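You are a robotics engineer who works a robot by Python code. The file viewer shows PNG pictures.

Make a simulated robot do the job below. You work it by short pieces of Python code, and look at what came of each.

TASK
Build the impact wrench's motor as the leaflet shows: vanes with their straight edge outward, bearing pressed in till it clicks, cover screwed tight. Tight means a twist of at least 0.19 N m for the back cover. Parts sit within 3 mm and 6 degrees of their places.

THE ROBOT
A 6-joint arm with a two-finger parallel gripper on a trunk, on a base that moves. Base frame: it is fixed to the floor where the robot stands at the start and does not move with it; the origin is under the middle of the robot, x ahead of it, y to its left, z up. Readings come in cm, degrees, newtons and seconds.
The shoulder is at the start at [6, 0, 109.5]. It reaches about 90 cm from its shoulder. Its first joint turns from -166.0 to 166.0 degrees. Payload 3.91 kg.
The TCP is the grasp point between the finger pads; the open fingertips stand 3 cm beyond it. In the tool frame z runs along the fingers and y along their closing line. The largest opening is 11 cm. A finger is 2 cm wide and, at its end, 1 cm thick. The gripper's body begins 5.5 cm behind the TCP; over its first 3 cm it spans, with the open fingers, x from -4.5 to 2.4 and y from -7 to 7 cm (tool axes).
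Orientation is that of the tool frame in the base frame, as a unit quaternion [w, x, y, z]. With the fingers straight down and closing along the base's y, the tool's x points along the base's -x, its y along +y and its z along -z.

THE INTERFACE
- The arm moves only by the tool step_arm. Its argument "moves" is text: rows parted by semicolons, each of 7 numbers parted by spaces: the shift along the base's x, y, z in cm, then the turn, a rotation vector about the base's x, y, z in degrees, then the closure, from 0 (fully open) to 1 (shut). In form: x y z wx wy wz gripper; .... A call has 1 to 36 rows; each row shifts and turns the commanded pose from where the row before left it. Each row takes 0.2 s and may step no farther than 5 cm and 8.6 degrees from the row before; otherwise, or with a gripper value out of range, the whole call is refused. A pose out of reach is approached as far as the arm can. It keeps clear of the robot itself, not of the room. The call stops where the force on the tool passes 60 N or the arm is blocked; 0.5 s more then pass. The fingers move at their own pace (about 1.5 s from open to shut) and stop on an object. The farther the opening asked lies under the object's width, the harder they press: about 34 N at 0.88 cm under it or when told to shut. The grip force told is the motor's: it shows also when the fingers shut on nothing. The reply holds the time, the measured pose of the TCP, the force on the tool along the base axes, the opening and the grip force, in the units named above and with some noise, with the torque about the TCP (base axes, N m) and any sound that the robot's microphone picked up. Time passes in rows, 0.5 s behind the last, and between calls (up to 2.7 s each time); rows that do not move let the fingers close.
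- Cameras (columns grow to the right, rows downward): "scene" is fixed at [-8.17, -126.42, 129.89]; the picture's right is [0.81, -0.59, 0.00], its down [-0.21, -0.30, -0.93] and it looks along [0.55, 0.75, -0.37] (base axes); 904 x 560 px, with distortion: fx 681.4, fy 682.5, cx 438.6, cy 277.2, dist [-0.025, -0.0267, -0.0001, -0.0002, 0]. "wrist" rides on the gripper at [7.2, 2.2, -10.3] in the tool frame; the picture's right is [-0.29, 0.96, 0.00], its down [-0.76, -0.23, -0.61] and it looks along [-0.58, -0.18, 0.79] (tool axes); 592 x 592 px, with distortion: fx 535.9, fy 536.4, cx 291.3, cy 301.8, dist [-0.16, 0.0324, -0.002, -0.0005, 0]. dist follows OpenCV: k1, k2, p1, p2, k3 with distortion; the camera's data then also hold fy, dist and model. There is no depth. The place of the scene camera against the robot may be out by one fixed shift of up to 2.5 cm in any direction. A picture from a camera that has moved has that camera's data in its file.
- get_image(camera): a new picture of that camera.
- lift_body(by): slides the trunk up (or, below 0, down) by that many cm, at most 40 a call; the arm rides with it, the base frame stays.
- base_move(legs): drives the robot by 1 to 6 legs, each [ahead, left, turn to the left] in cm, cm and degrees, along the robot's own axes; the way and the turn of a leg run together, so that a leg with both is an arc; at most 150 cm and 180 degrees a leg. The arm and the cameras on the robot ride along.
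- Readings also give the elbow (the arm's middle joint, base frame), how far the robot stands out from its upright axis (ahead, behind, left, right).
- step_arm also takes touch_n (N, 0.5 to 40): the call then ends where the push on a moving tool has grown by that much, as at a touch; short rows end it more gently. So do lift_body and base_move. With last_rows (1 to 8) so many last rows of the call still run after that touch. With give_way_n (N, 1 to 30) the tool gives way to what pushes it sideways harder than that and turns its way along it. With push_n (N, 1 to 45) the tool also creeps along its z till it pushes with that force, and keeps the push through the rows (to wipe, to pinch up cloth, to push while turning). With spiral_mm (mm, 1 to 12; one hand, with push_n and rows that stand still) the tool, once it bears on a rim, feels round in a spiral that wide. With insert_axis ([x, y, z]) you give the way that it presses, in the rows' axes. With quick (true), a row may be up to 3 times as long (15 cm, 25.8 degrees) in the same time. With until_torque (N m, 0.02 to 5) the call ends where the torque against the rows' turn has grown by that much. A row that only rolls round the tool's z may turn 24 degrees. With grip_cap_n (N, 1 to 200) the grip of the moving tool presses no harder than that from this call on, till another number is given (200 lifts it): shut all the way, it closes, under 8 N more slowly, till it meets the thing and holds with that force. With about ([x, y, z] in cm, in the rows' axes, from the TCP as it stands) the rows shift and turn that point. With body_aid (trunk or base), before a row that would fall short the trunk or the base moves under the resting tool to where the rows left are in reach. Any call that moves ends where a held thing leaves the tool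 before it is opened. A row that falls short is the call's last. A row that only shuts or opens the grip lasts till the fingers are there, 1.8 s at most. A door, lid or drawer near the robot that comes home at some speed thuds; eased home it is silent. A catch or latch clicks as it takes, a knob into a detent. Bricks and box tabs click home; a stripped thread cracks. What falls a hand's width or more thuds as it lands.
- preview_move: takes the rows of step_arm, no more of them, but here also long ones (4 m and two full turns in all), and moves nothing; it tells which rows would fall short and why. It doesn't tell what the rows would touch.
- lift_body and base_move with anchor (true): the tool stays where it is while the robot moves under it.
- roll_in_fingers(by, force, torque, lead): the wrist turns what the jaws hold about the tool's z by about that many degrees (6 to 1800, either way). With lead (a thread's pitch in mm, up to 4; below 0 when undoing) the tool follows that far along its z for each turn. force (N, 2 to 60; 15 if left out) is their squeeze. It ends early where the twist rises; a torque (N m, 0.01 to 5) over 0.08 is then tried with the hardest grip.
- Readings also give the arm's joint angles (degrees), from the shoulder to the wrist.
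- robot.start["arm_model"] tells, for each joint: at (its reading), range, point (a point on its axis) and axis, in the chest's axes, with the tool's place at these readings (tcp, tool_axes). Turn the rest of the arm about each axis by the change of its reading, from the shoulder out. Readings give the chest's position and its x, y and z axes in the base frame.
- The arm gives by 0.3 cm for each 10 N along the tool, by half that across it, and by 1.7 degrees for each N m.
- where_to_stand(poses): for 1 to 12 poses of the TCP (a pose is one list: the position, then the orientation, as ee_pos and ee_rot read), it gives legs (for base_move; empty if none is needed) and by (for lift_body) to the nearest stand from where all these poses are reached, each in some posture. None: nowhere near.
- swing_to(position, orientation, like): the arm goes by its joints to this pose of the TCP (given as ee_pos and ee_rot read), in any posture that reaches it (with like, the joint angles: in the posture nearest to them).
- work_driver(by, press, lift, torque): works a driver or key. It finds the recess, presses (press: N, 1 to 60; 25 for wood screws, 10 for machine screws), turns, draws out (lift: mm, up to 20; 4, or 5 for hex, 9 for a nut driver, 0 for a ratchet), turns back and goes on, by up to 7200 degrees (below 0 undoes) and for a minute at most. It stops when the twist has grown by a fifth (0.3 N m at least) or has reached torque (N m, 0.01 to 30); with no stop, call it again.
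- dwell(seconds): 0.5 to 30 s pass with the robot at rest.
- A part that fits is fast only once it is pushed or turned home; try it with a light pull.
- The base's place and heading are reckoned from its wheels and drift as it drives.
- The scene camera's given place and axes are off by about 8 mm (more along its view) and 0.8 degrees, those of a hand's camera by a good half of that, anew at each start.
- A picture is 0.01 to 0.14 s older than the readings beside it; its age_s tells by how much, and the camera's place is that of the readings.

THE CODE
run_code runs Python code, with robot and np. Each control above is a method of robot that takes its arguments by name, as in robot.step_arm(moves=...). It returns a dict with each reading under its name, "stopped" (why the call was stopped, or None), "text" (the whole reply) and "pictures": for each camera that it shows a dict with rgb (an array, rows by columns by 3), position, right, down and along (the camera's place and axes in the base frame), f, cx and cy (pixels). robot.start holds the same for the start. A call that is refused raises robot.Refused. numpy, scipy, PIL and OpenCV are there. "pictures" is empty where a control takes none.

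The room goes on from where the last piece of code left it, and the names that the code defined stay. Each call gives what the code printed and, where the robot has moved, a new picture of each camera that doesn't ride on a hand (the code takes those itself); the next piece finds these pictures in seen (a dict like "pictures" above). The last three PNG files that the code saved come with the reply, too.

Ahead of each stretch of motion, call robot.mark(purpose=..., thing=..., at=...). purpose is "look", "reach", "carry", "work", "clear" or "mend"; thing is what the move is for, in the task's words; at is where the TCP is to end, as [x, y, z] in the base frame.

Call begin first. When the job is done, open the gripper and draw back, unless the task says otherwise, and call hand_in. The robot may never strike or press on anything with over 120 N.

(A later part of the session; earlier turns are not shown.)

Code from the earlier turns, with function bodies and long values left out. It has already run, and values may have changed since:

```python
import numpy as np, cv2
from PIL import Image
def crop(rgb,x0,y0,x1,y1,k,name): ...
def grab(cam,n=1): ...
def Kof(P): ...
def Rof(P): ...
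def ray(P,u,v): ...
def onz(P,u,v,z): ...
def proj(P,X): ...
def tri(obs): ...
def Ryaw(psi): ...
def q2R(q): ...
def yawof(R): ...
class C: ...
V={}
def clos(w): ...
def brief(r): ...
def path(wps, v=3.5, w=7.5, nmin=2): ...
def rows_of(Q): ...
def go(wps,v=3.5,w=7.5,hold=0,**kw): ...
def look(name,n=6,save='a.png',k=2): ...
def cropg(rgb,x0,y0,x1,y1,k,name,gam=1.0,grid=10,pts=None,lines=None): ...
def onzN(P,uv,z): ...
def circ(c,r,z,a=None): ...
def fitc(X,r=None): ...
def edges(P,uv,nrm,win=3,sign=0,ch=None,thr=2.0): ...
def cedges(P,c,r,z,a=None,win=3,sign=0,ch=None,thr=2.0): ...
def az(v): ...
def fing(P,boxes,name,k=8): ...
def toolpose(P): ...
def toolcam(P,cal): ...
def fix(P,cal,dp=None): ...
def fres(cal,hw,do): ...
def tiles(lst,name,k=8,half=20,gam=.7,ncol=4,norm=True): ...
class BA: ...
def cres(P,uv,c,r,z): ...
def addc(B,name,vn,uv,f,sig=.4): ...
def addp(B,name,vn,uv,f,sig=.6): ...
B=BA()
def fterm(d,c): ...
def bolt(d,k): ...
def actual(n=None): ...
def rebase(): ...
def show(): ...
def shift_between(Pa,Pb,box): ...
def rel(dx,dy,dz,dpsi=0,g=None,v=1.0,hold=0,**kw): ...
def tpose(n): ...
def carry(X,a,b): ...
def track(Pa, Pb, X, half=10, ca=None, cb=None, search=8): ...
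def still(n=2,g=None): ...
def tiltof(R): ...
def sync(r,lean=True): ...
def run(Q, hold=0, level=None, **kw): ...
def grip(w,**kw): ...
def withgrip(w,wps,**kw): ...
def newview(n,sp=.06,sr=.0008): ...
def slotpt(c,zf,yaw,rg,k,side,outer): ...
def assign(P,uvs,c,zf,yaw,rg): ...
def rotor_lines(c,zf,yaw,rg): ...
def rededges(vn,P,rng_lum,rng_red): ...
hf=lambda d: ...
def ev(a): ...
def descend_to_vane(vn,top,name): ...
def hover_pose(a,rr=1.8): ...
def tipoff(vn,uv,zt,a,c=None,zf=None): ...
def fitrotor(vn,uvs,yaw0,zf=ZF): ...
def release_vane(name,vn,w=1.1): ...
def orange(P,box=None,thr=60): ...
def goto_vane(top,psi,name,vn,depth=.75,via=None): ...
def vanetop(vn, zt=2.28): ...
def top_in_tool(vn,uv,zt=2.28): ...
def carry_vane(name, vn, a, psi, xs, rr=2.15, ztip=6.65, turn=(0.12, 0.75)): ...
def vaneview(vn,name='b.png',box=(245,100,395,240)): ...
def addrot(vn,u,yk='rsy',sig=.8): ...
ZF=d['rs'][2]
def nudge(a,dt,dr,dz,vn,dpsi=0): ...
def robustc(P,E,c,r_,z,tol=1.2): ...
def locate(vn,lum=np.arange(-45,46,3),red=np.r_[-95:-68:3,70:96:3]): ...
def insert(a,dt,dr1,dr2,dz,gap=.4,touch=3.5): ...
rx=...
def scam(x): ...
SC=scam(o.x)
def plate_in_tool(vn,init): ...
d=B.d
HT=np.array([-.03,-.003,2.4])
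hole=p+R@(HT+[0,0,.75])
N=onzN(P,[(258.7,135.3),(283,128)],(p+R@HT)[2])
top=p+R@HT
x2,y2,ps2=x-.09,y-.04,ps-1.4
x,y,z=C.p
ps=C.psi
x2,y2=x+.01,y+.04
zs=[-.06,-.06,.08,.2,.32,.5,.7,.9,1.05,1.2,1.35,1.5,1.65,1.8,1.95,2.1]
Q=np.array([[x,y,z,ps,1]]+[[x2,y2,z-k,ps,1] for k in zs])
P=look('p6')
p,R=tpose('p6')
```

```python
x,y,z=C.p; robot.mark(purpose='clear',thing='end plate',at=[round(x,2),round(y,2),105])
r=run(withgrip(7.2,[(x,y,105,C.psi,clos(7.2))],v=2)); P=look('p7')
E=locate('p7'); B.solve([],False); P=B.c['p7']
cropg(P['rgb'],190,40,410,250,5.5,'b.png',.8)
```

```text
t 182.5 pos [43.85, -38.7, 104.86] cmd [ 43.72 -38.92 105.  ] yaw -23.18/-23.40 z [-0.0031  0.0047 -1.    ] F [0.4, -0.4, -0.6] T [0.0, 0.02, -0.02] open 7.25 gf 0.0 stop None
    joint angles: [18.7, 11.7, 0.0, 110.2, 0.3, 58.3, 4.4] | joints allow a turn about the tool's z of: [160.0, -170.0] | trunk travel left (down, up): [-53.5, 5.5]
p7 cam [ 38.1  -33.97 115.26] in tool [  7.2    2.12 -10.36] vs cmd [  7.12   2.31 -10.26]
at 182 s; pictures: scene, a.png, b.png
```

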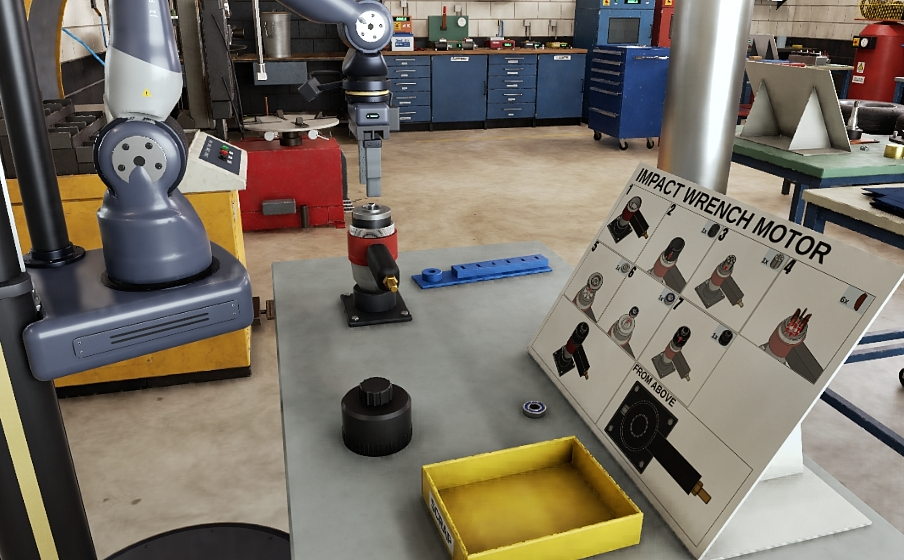

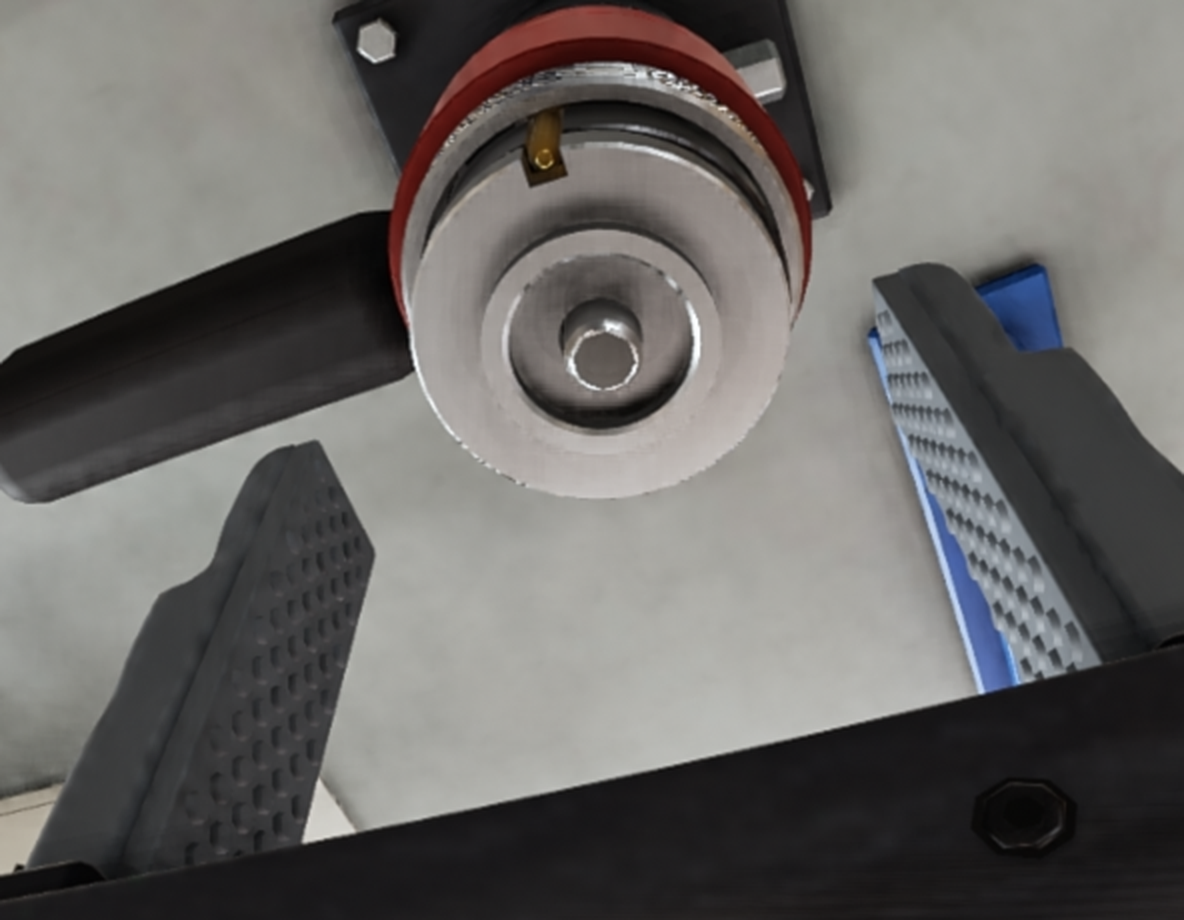

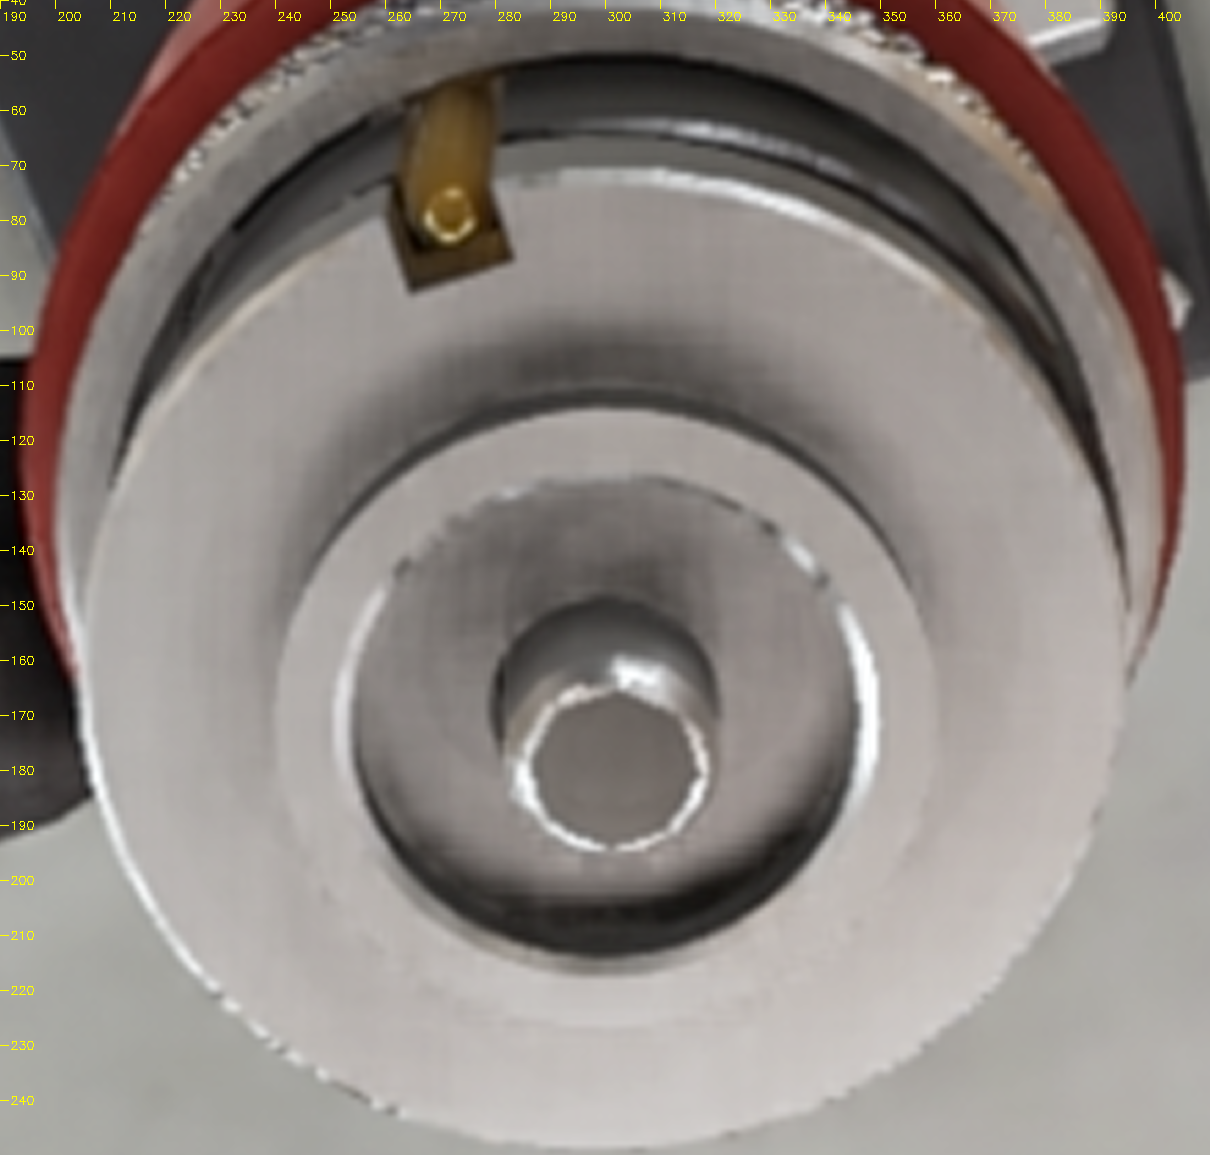

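```python
S=grab('scene',6); Image.fromarray(S['rgb']).resize((1356,840),Image.LANCZOS).save('b.png')
W=grab('wrist',4); crop(W['rgb'],0,0,592,592,1.6,'a.png')
print(proj(SC,[[43.4,-76.35,82.5],[25.3,-69.3,85],[43.8,-38.8,99]]))
print(B.d.keys())
```

```text
[[537.19709685 406.89827693]
 [376.51211841 412.80890915]
 [371.18390479 207.36236939]]
dict_keys(['cal', 'fg', 'd_w1', 'rkL', 'rkR', 'rot', 'pc', 'd_h1', 'd_c1', 'cyl', 'cyli', 'zt', 'hou', 'bolt', 'd_h2', 'd_c2', 'd_c4', 'pin', 'hc', 'hci', 'd_h3', 'd_h4', 'd_r1', 'rg', 'ryaw', 'vt1', 'vt2', 'vt3', 'd_r2', 'd_h6', 'd_h7', 'd_h5', 'red', 'hole', 'd_h8', 'd_h9', 'd_v1a', 'hh', 'd_v1d', 'd_v1e', 'd_v1g', 'd_v2b', 'rs', 'rsy', 'd_v2c', 'd_v2d', 'd_v2e', 'd_v2a', 'd_v3a', 'd_v3b', 'd_v3c', 'd_v3d', 'd_v4b', 'd_v4c', 'd_v4d', 'd_v5b', 'd_v5c', 'd_v5d', 'd_v6b', 'd_v6c', 'd_v6d', 'd_t1', 'd_t3', 'd_p4', 'd_p5', 'd_p6', 'd_p7'])
at 182 s; pictures: b.png, a.png
```

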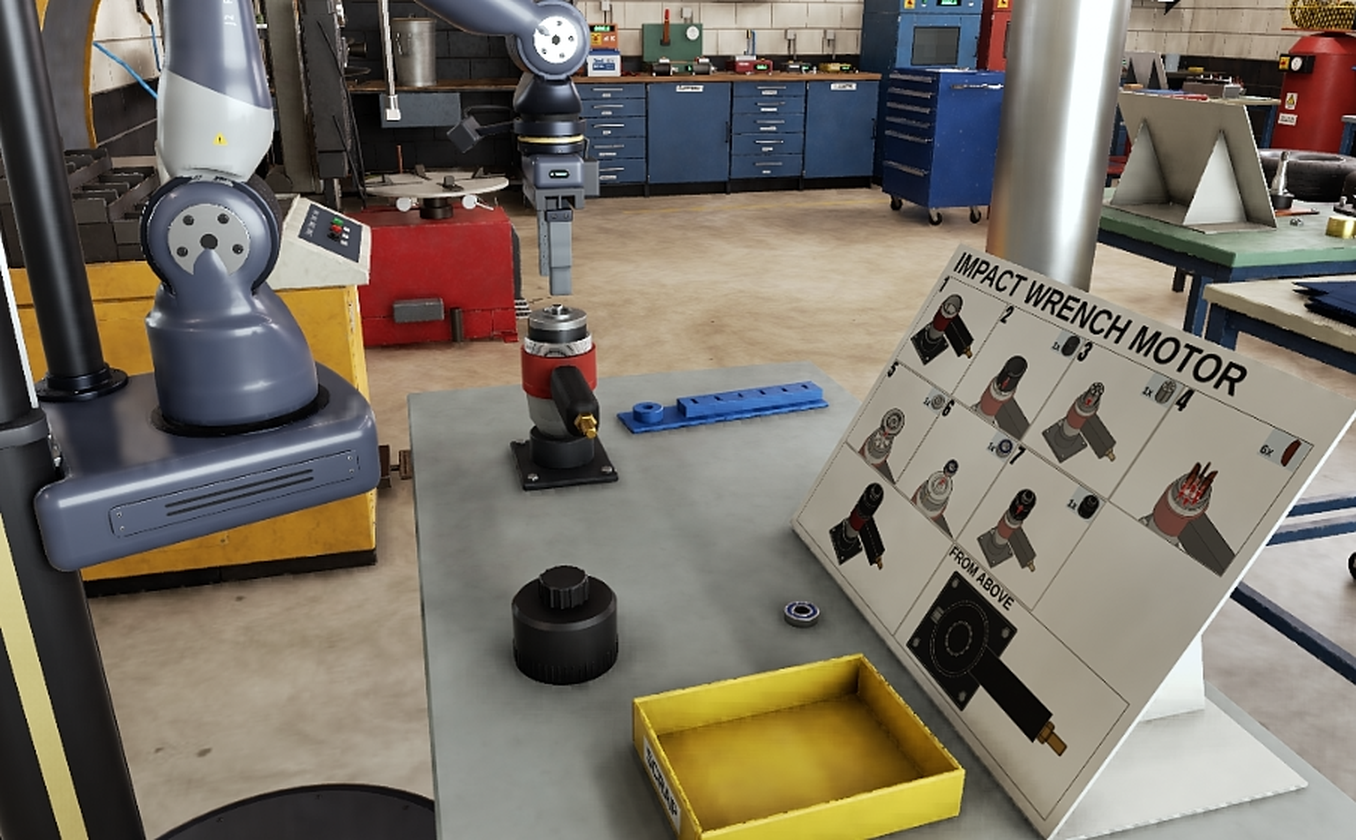

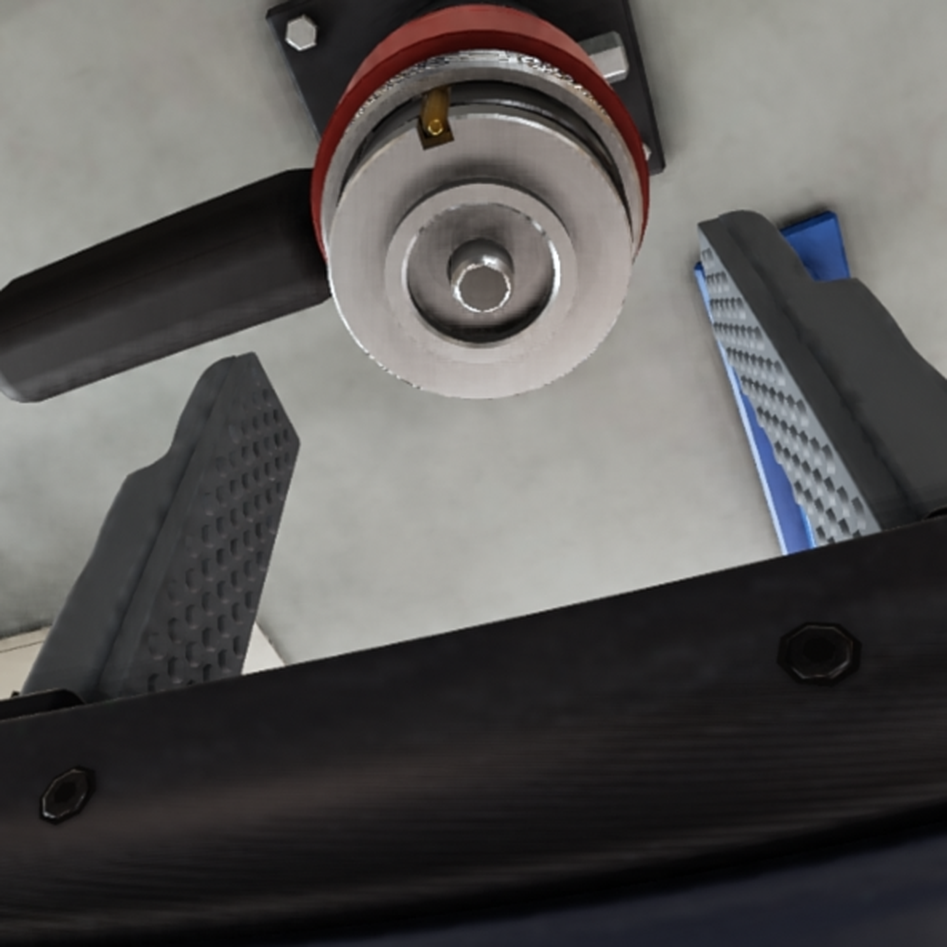

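```python
robot.mark(purpose='reach',thing='bearing',at=[43.4,-76.4,85.6])
g=clos(4.6)
r=go([(43.6,-52,103.8,-23,0.45),(43.4,-70,95.5,-22.3,g),(43.35,-76.4,88.6,-22,g)],v=4)
P=look('b1')
```

```text
t 185.9 pos [43.39, -76.24, 88.63] cmd [ 43.35 -76.4   88.6 ] yaw -21.90/-22.00 z [-8.0e-04  6.3e-03 -1.0e+00] F [-0.5, -0.3, 0.0] T [-0.01, -0.03, 0.02] open 4.6 gf 0.0 stop None
    joint angles: [58.6, 59.3, 0.0, 65.3, 0.2, 55.8, -36.7] | joints allow a turn about the tool's z of: [210.0, -130.0] | trunk travel left (down, up): [-53.5, 5.5]
b1 cam [ 37.45 -71.61  98.93] in tool [  7.27   2.14 -10.27] vs cmd [  7.26   2.23 -10.33]
at 186 s; pictures: scene, a.png
```

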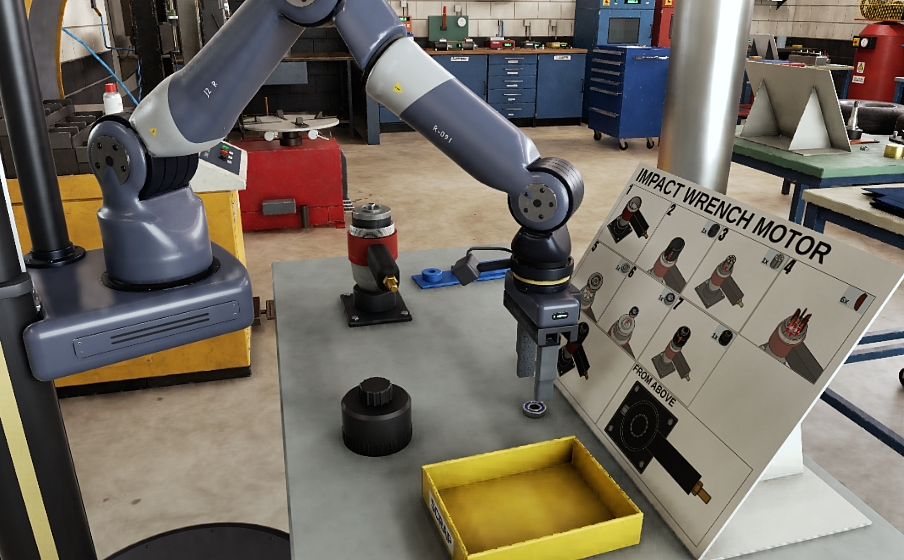

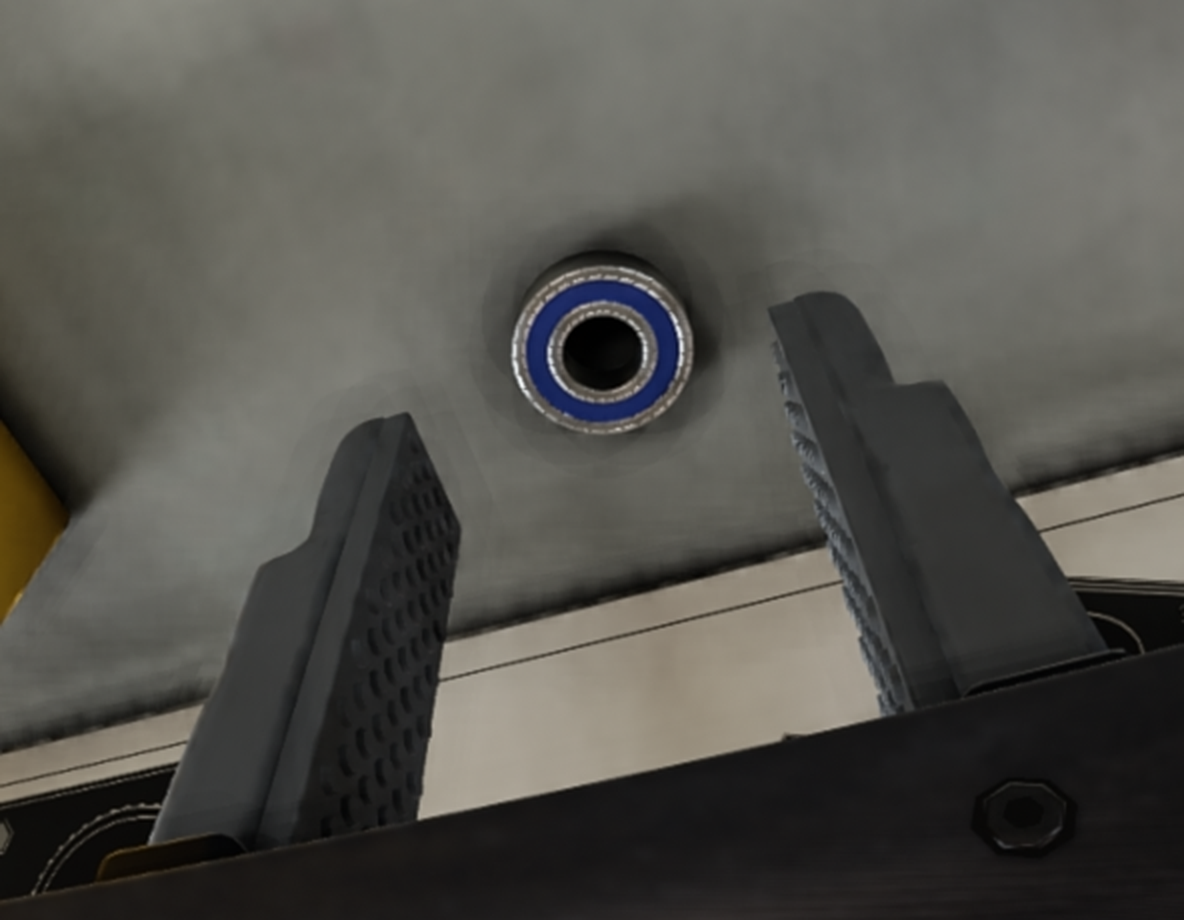

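```python
P=fix(V['b1'],B.d['cal'])
BLUE=[-.5,-.5,1.]
def bfit(P,z,c0):
    c=np.array(c0,float)[:2]; ro,ri=1.15,.8
    for win in (6,4,2.5):
        Eo=cedges(P,c,ro,z,win=win,sign=-1,ch=BLUE,thr=3); co,ro,eo=fitc(onzN(P,Eo,z))
        Ei=cedges(P,c,ri,z,win=win,sign=1,ch=BLUE,thr=3); ci,ri,ei=fitc(onzN(P,Ei,z))
        c=(co+ci)/2
    return co,ro,eo,ci,ri,ei,Eo,Ei
for z in (82.8,82.92,83.05):
    o=bfit(P,z,onz(P,301.3,175.5,z)); print(z,[np.round(x,3) for x in o[:6]])
o=bfit(P,82.92,onz(P,301.3,175.5,82.92)); c=o[0]
cropg(P['rgb'],240,110,365,230,8,'a.png',gam=.7,pts=np.r_[o[6],o[7]],lines=[proj(P,circ(c,1.4,82.92,np.arange(0,361,5.))),proj(P,circ(c,1.4,82.05,np.arange(90,240,5.))),proj(P,circ(c,.6,82.92,np.arange(0,361,5.)))])
cropg(P['rgb'],240,110,365,230,8,'b.png',gam=.6)
print(toolpose(V['b1']))
print(B.d['fg'],B.d['zt'])
```

```text
82.8 [array([ 43.54 , -76.373]), np.float64(1.175), np.float64(0.002), array([ 43.542, -76.373]), np.float64(0.854), np.float64(0.003)]
82.92 [array([ 43.497, -76.342]), np.float64(1.166), np.float64(0.002), array([ 43.499, -76.342]), np.float64(0.848), np.float64(0.003)]
83.05 [array([ 43.45 , -76.309]), np.float64(1.156), np.float64(0.002), array([ 43.452, -76.309]), np.float64(0.84), np.float64(0.002)]
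(array([ 43.34044451, -76.27452284,  88.60723922]), array([[-9.27733337e-01,  3.73242527e-01,  9.33101871e-04],
       [ 3.73241142e-01,  9.27714852e-01,  6.01686677e-03],
       [ 1.38009810e-03,  5.93031990e-03, -9.99981463e-01]]))
[0.9723935  0.17006723 2.99993865] [81.99587294]
at 186 s; pictures: a.png, b.png
```

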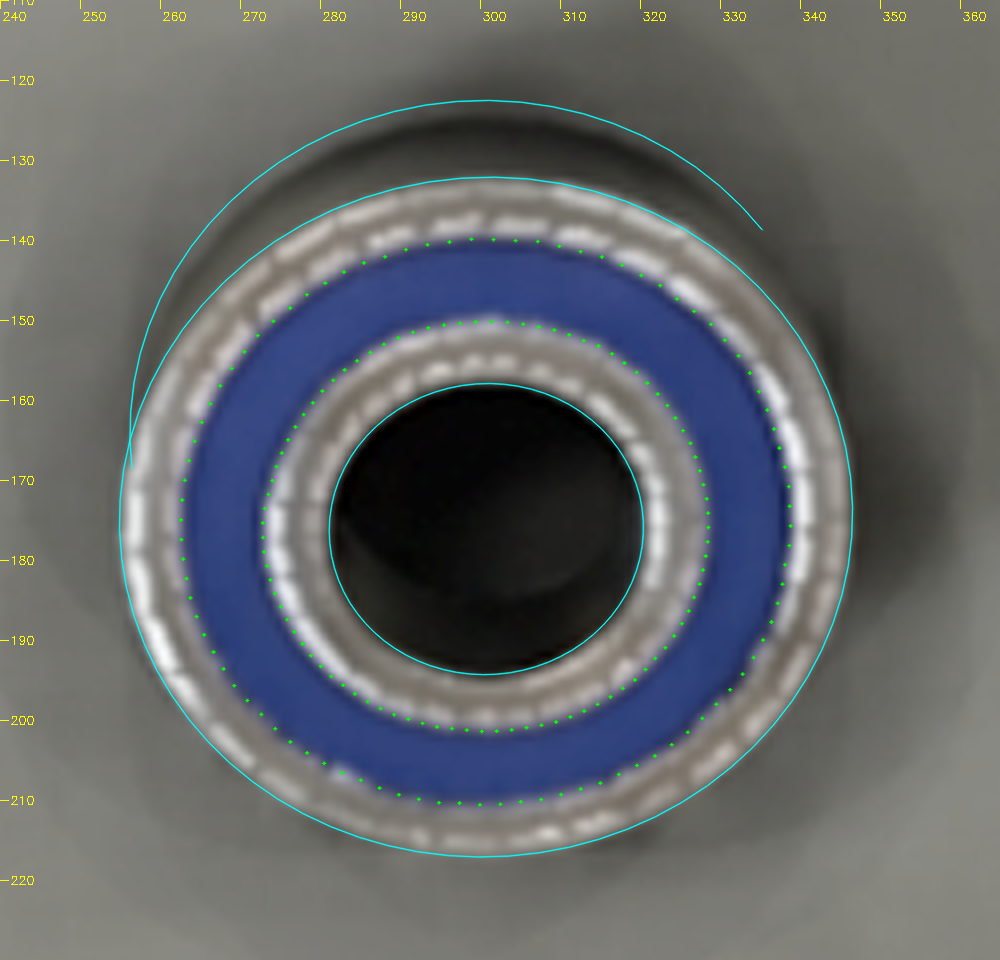

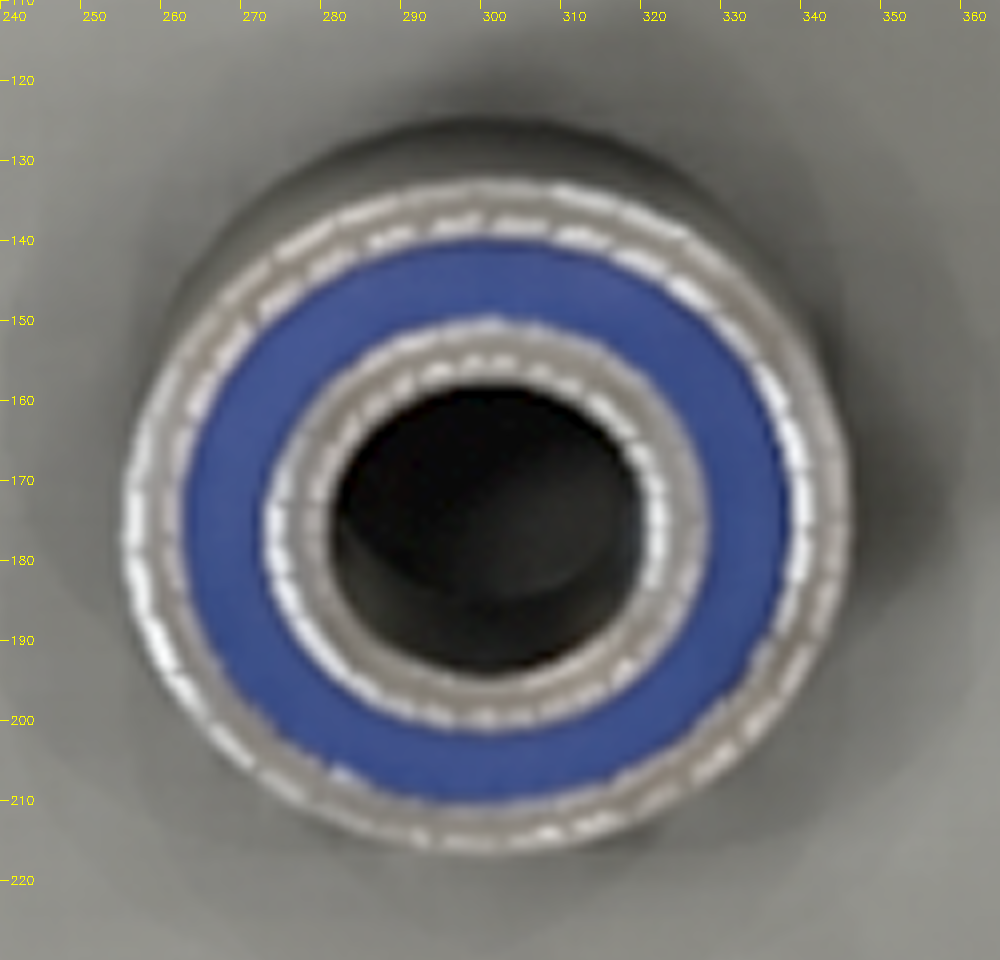

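```python
r=go([(43.47,-76.48,87.0,-22,clos(4.0)),(43.5,-76.5,85.5,-22,clos(3.8))],v=1.0,touch_n=5)
P=look('b2')
def bfit_tool(name,z0=2.65,uv0=(303,215)):
    T=toolcam(V[name],B.d['cal']); out=[]
    for z in (z0-.2,z0,z0+.2):
        o=bfit(T,z,onz(T,*uv0,z)); out.append((z,*o[0],o[1],o[4],o[2])); print(np.round(out[-1],3))
    return np.array(out),o
T=toolcam(V['b2'],B.d['cal']); uv0=proj(T,[0,0,2.65])[0]; print(uv0)
out,o=bfit_tool('b2',2.65,uv0)
```

```text
t 187.8 pos [43.49, -76.4, 85.5] cmd [ 43.5 -76.5  85.5] yaw -21.90/-22.00 z [-0.0024  0.0086 -1.    ] F [-0.6, 0.8, 0.4] T [-0.03, 0.02, -0.02] open 3.82 gf 0.1 stop None
    joint angles: [58.5, 62.9, 0.0, 64.2, 0.2, 53.4, -36.6] | joints allow a turn about the tool's z of: [200.0, -130.0] | trunk travel left (down, up): [-53.5, 5.5]
b2 cam [ 37.67 -71.66  95.79] in tool [  7.22   2.3  -10.23] vs cmd [  7.22   2.3  -10.29]
[302.29522984 218.69364047]
[ 2.45   0.12  -0.005  1.148  0.839  0.004]
[ 2.65   0.015 -0.033  1.167  0.853  0.004]
[ 2.85  -0.089 -0.06   1.186  0.867  0.004]
at 188 s; pictures: scene, a.png
```

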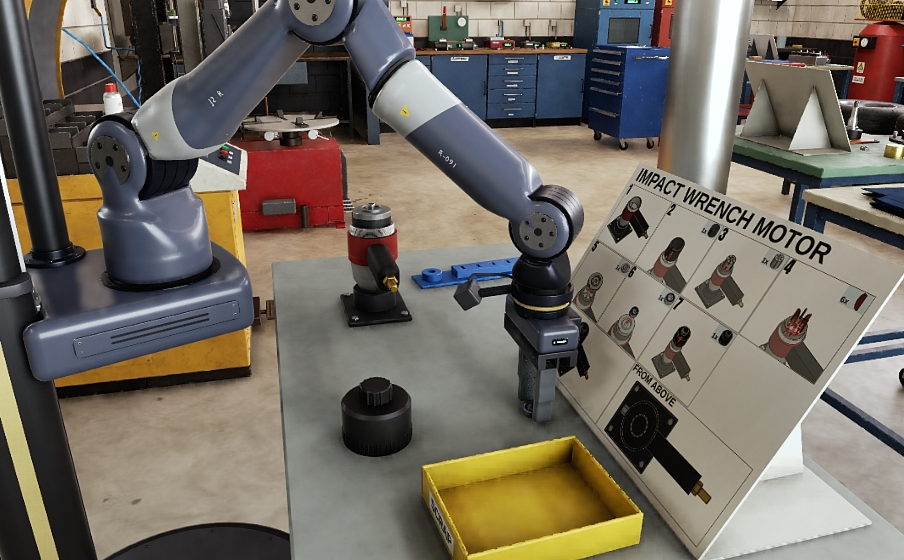

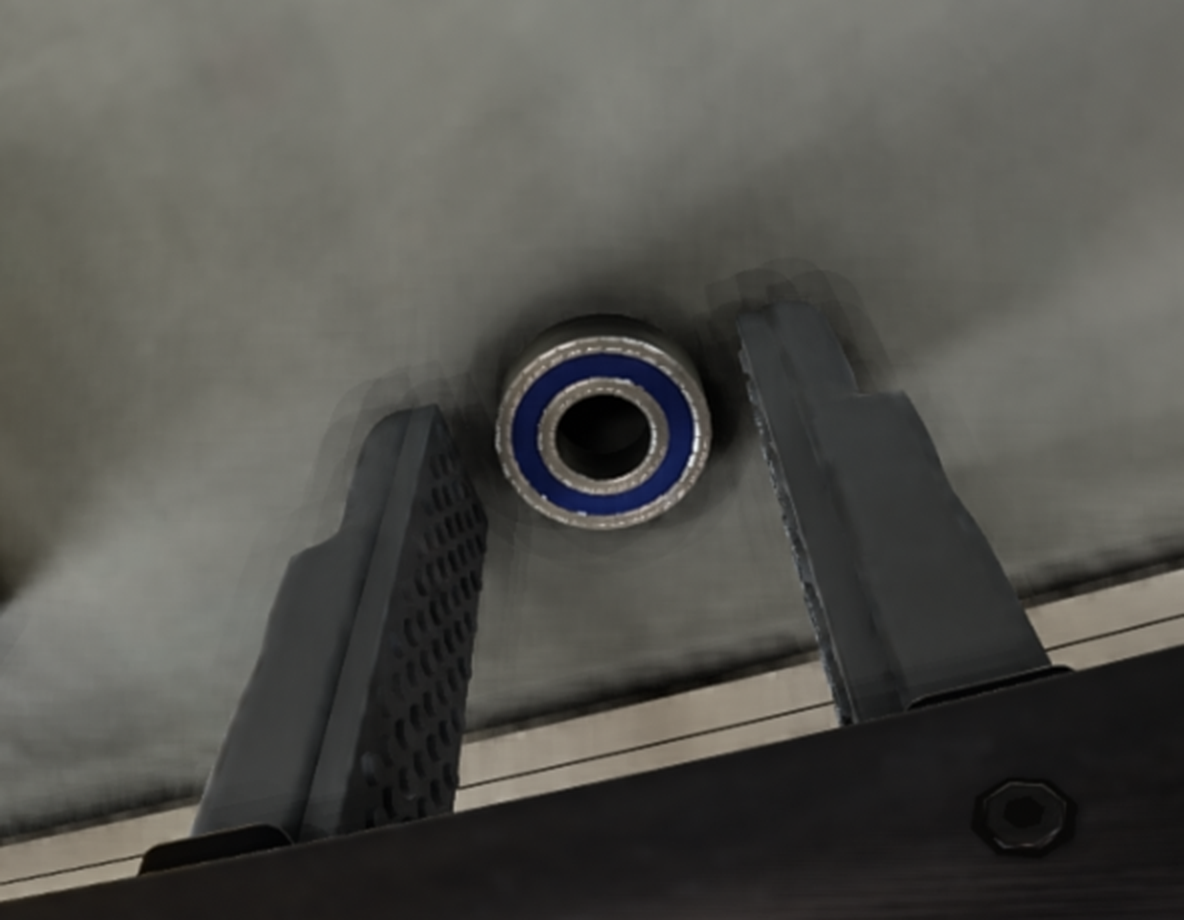

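```python
r=grip(None)
P=look('b3',save=None)
out,o=bfit_tool('b3',2.65,uv0)
crop(P['rgb'],170,100,440,330,4,'a.png')
```

```text
t 188.3 pos [43.48, -76.41, 85.53] cmd [ 43.5 -76.5  85.5] yaw -21.90/-22.00 z [-0.0075  0.0035 -1.    ] F [0.9, -0.5, -0.7] T [0.03, -0.03, -0.01] open 2.66 gf 34.4 stop None
    mean force: [-0.3, 0.16, 0.06] | joint angles: [58.3, 62.8, 0.0, 64.4, -0.3, 53.2, -36.1] | joints allow a turn about the tool's z of: [200.0, -130.0] | trunk travel left (down, up): [-53.5, 5.5]
b3 cam [ 37.58 -71.73  95.74] in tool [  7.3    2.15 -10.15] vs cmd [  7.28   2.2  -10.24]
[2.45  0.133 0.029 1.145 0.837 0.003]
[2.650e+00 2.800e-02 2.000e-03 1.164e+00 8.510e-01 3.000e-03]
[ 2.85  -0.076 -0.026  1.183  0.865  0.003]
at 188 s; pictures: scene, a.png
```

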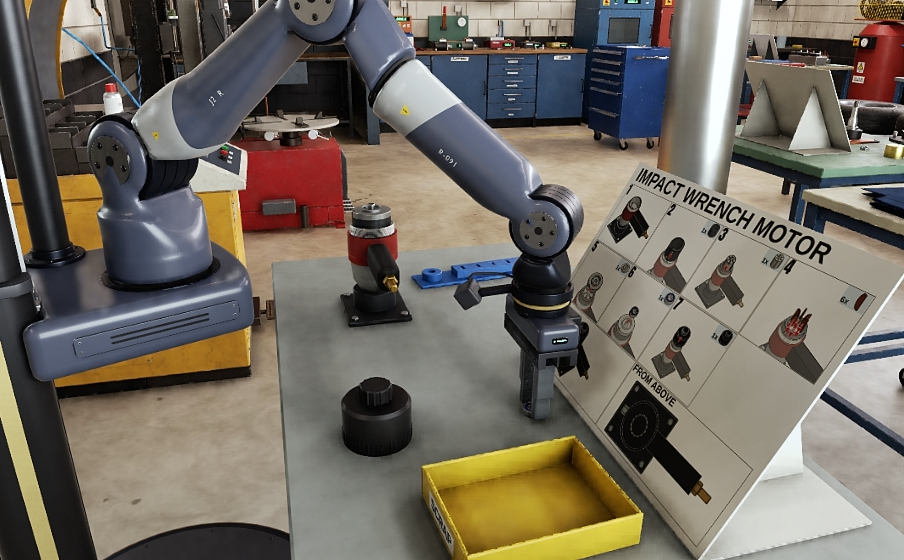

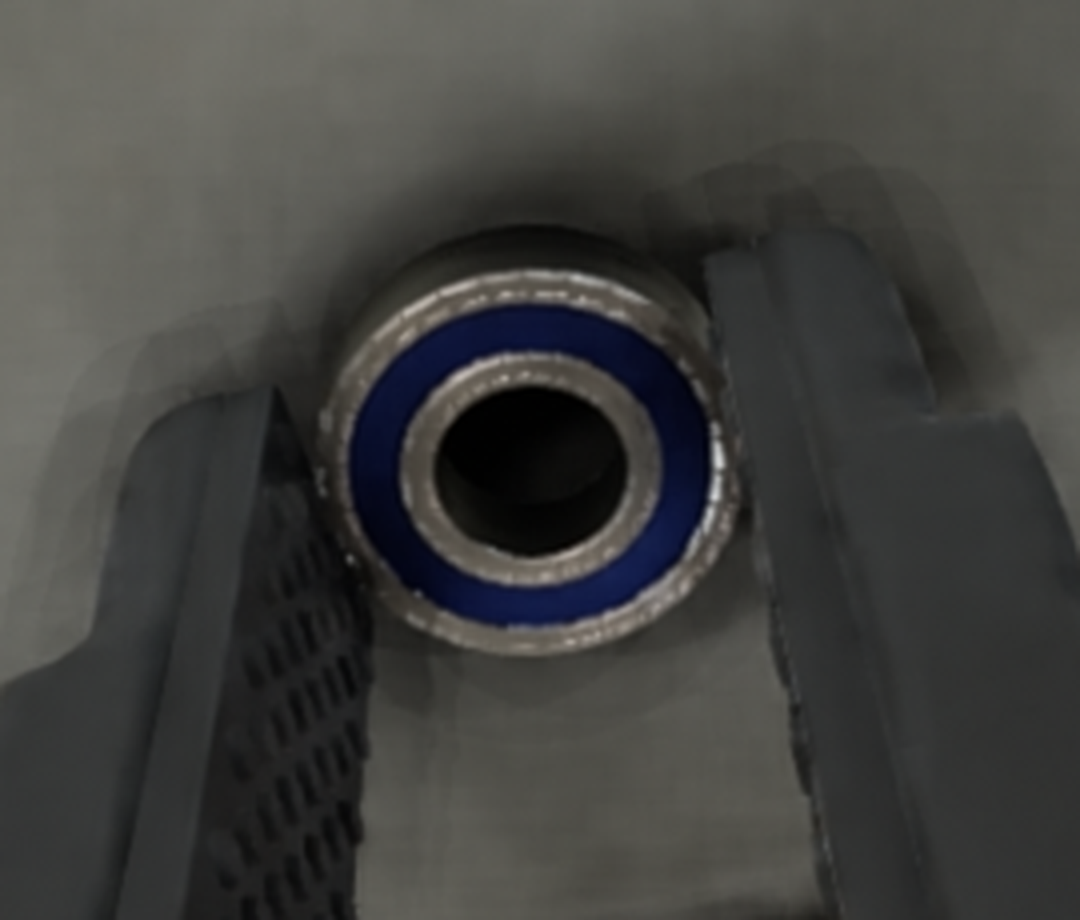

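```python
robot.mark(purpose='carry',thing='bearing',at=[43.78,-38.9,102.1])
r=go([(43.4,-75.8,89,-22,1),(43.3,-66,98.5,-22,1),(43.6,-50,104.8,-22,1),(43.78,-40.0,104.6,-22,1),(43.79,-38.9,103.7,-22,1)],v=3.8)
P=look('b4')
out,o=bfit_tool('b4',2.68,uv0)
```

```text
t 192.1 pos [43.92, -38.73, 103.71] cmd [ 43.79 -38.9  103.7 ] yaw -21.90/-22.00 z [-4.0e-04  8.2e-03 -1.0e+00] F [0.4, 0.5, -0.7] T [-0.02, -0.01, 0.0] open 2.65 gf 33.8 stop None
    joint angles: [19.0, 13.0, 0.0, 111.3, 0.5, 55.9, 2.8] | joints allow a turn about the tool's z of: [170.0, -170.0] | trunk travel left (down, up): [-53.5, 5.5]
b4 cam [ 37.85 -34.05 114.08] in tool [  7.41   2.16 -10.33] vs cmd [  7.32   2.27 -10.38]
[2.48  0.106 0.026 1.145 0.843 0.004]
[ 2.680e+00  2.000e-03 -2.000e-03  1.164e+00  8.570e-01  4.000e-03]
[ 2.88  -0.103 -0.029  1.183  0.871  0.004]
at 192 s; pictures: scene, a.png
```

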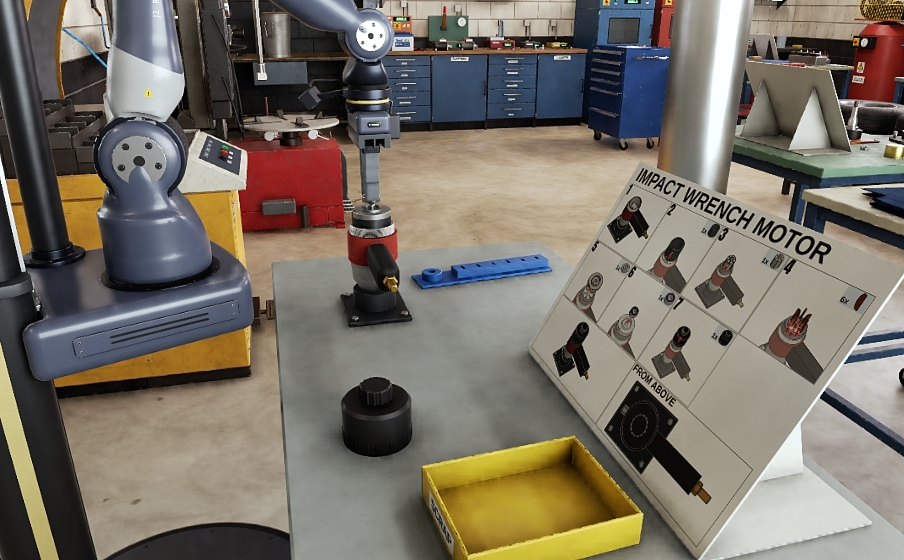

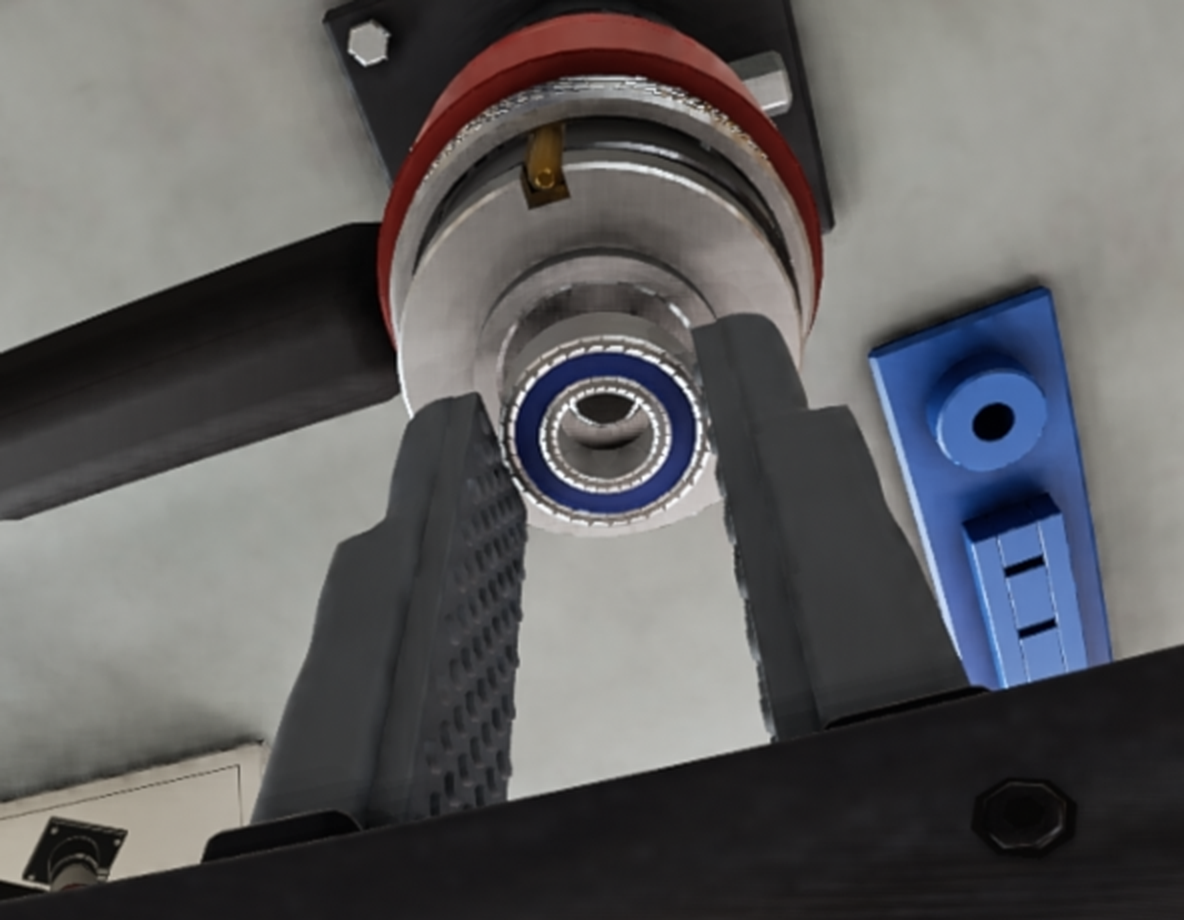

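```python
E=locate('b4'); B.solve([],False)
p,R=tpose('b4'); print(p,R[:,2]); print('bearing bottom',p+R@[0,0,3.48])
P4=B.c['b4']; P7=B.c['p7']
# shaft in p7
for z in (99.5,99.57,99.65):
    print(z,onz(P7,301,180,z))
a=np.arange(0,361,5.)
cropg(P7['rgb'],230,100,380,240,7,'a.png',lines=[proj(P7,circ([43.79,-38.76],.6,99.57,a)),proj(P7,circ([43.79,-38.78],1.42,99.05,a))])
cropg(P4['rgb'],230,110,380,280,6,'b.png',lines=[proj(P4,circ([43.79,-38.76],.6,99.57,a)),proj(P4,circ([43.79,-38.78],1.42,99.05,a)),proj(P4,circ([43.79,-38.78],1.8,98.63,a))])
cropg(P4['rgb'],230,110,380,280,6,'c.png')
```

```text
[ 43.75247735 -38.75295069 103.69091597] [-0.00150237  0.00823781 -0.99996494]
bearing bottom [ 43.74724909 -38.72428312 100.21103797]
99.5 [ 43.86661775 -38.80321546  99.5       ]
99.57 [ 43.841858   -38.78417521  99.57      ]
99.65 [ 43.81356114 -38.76241492  99.65      ]
at 192 s; pictures: a.png, b.png, c.png
```

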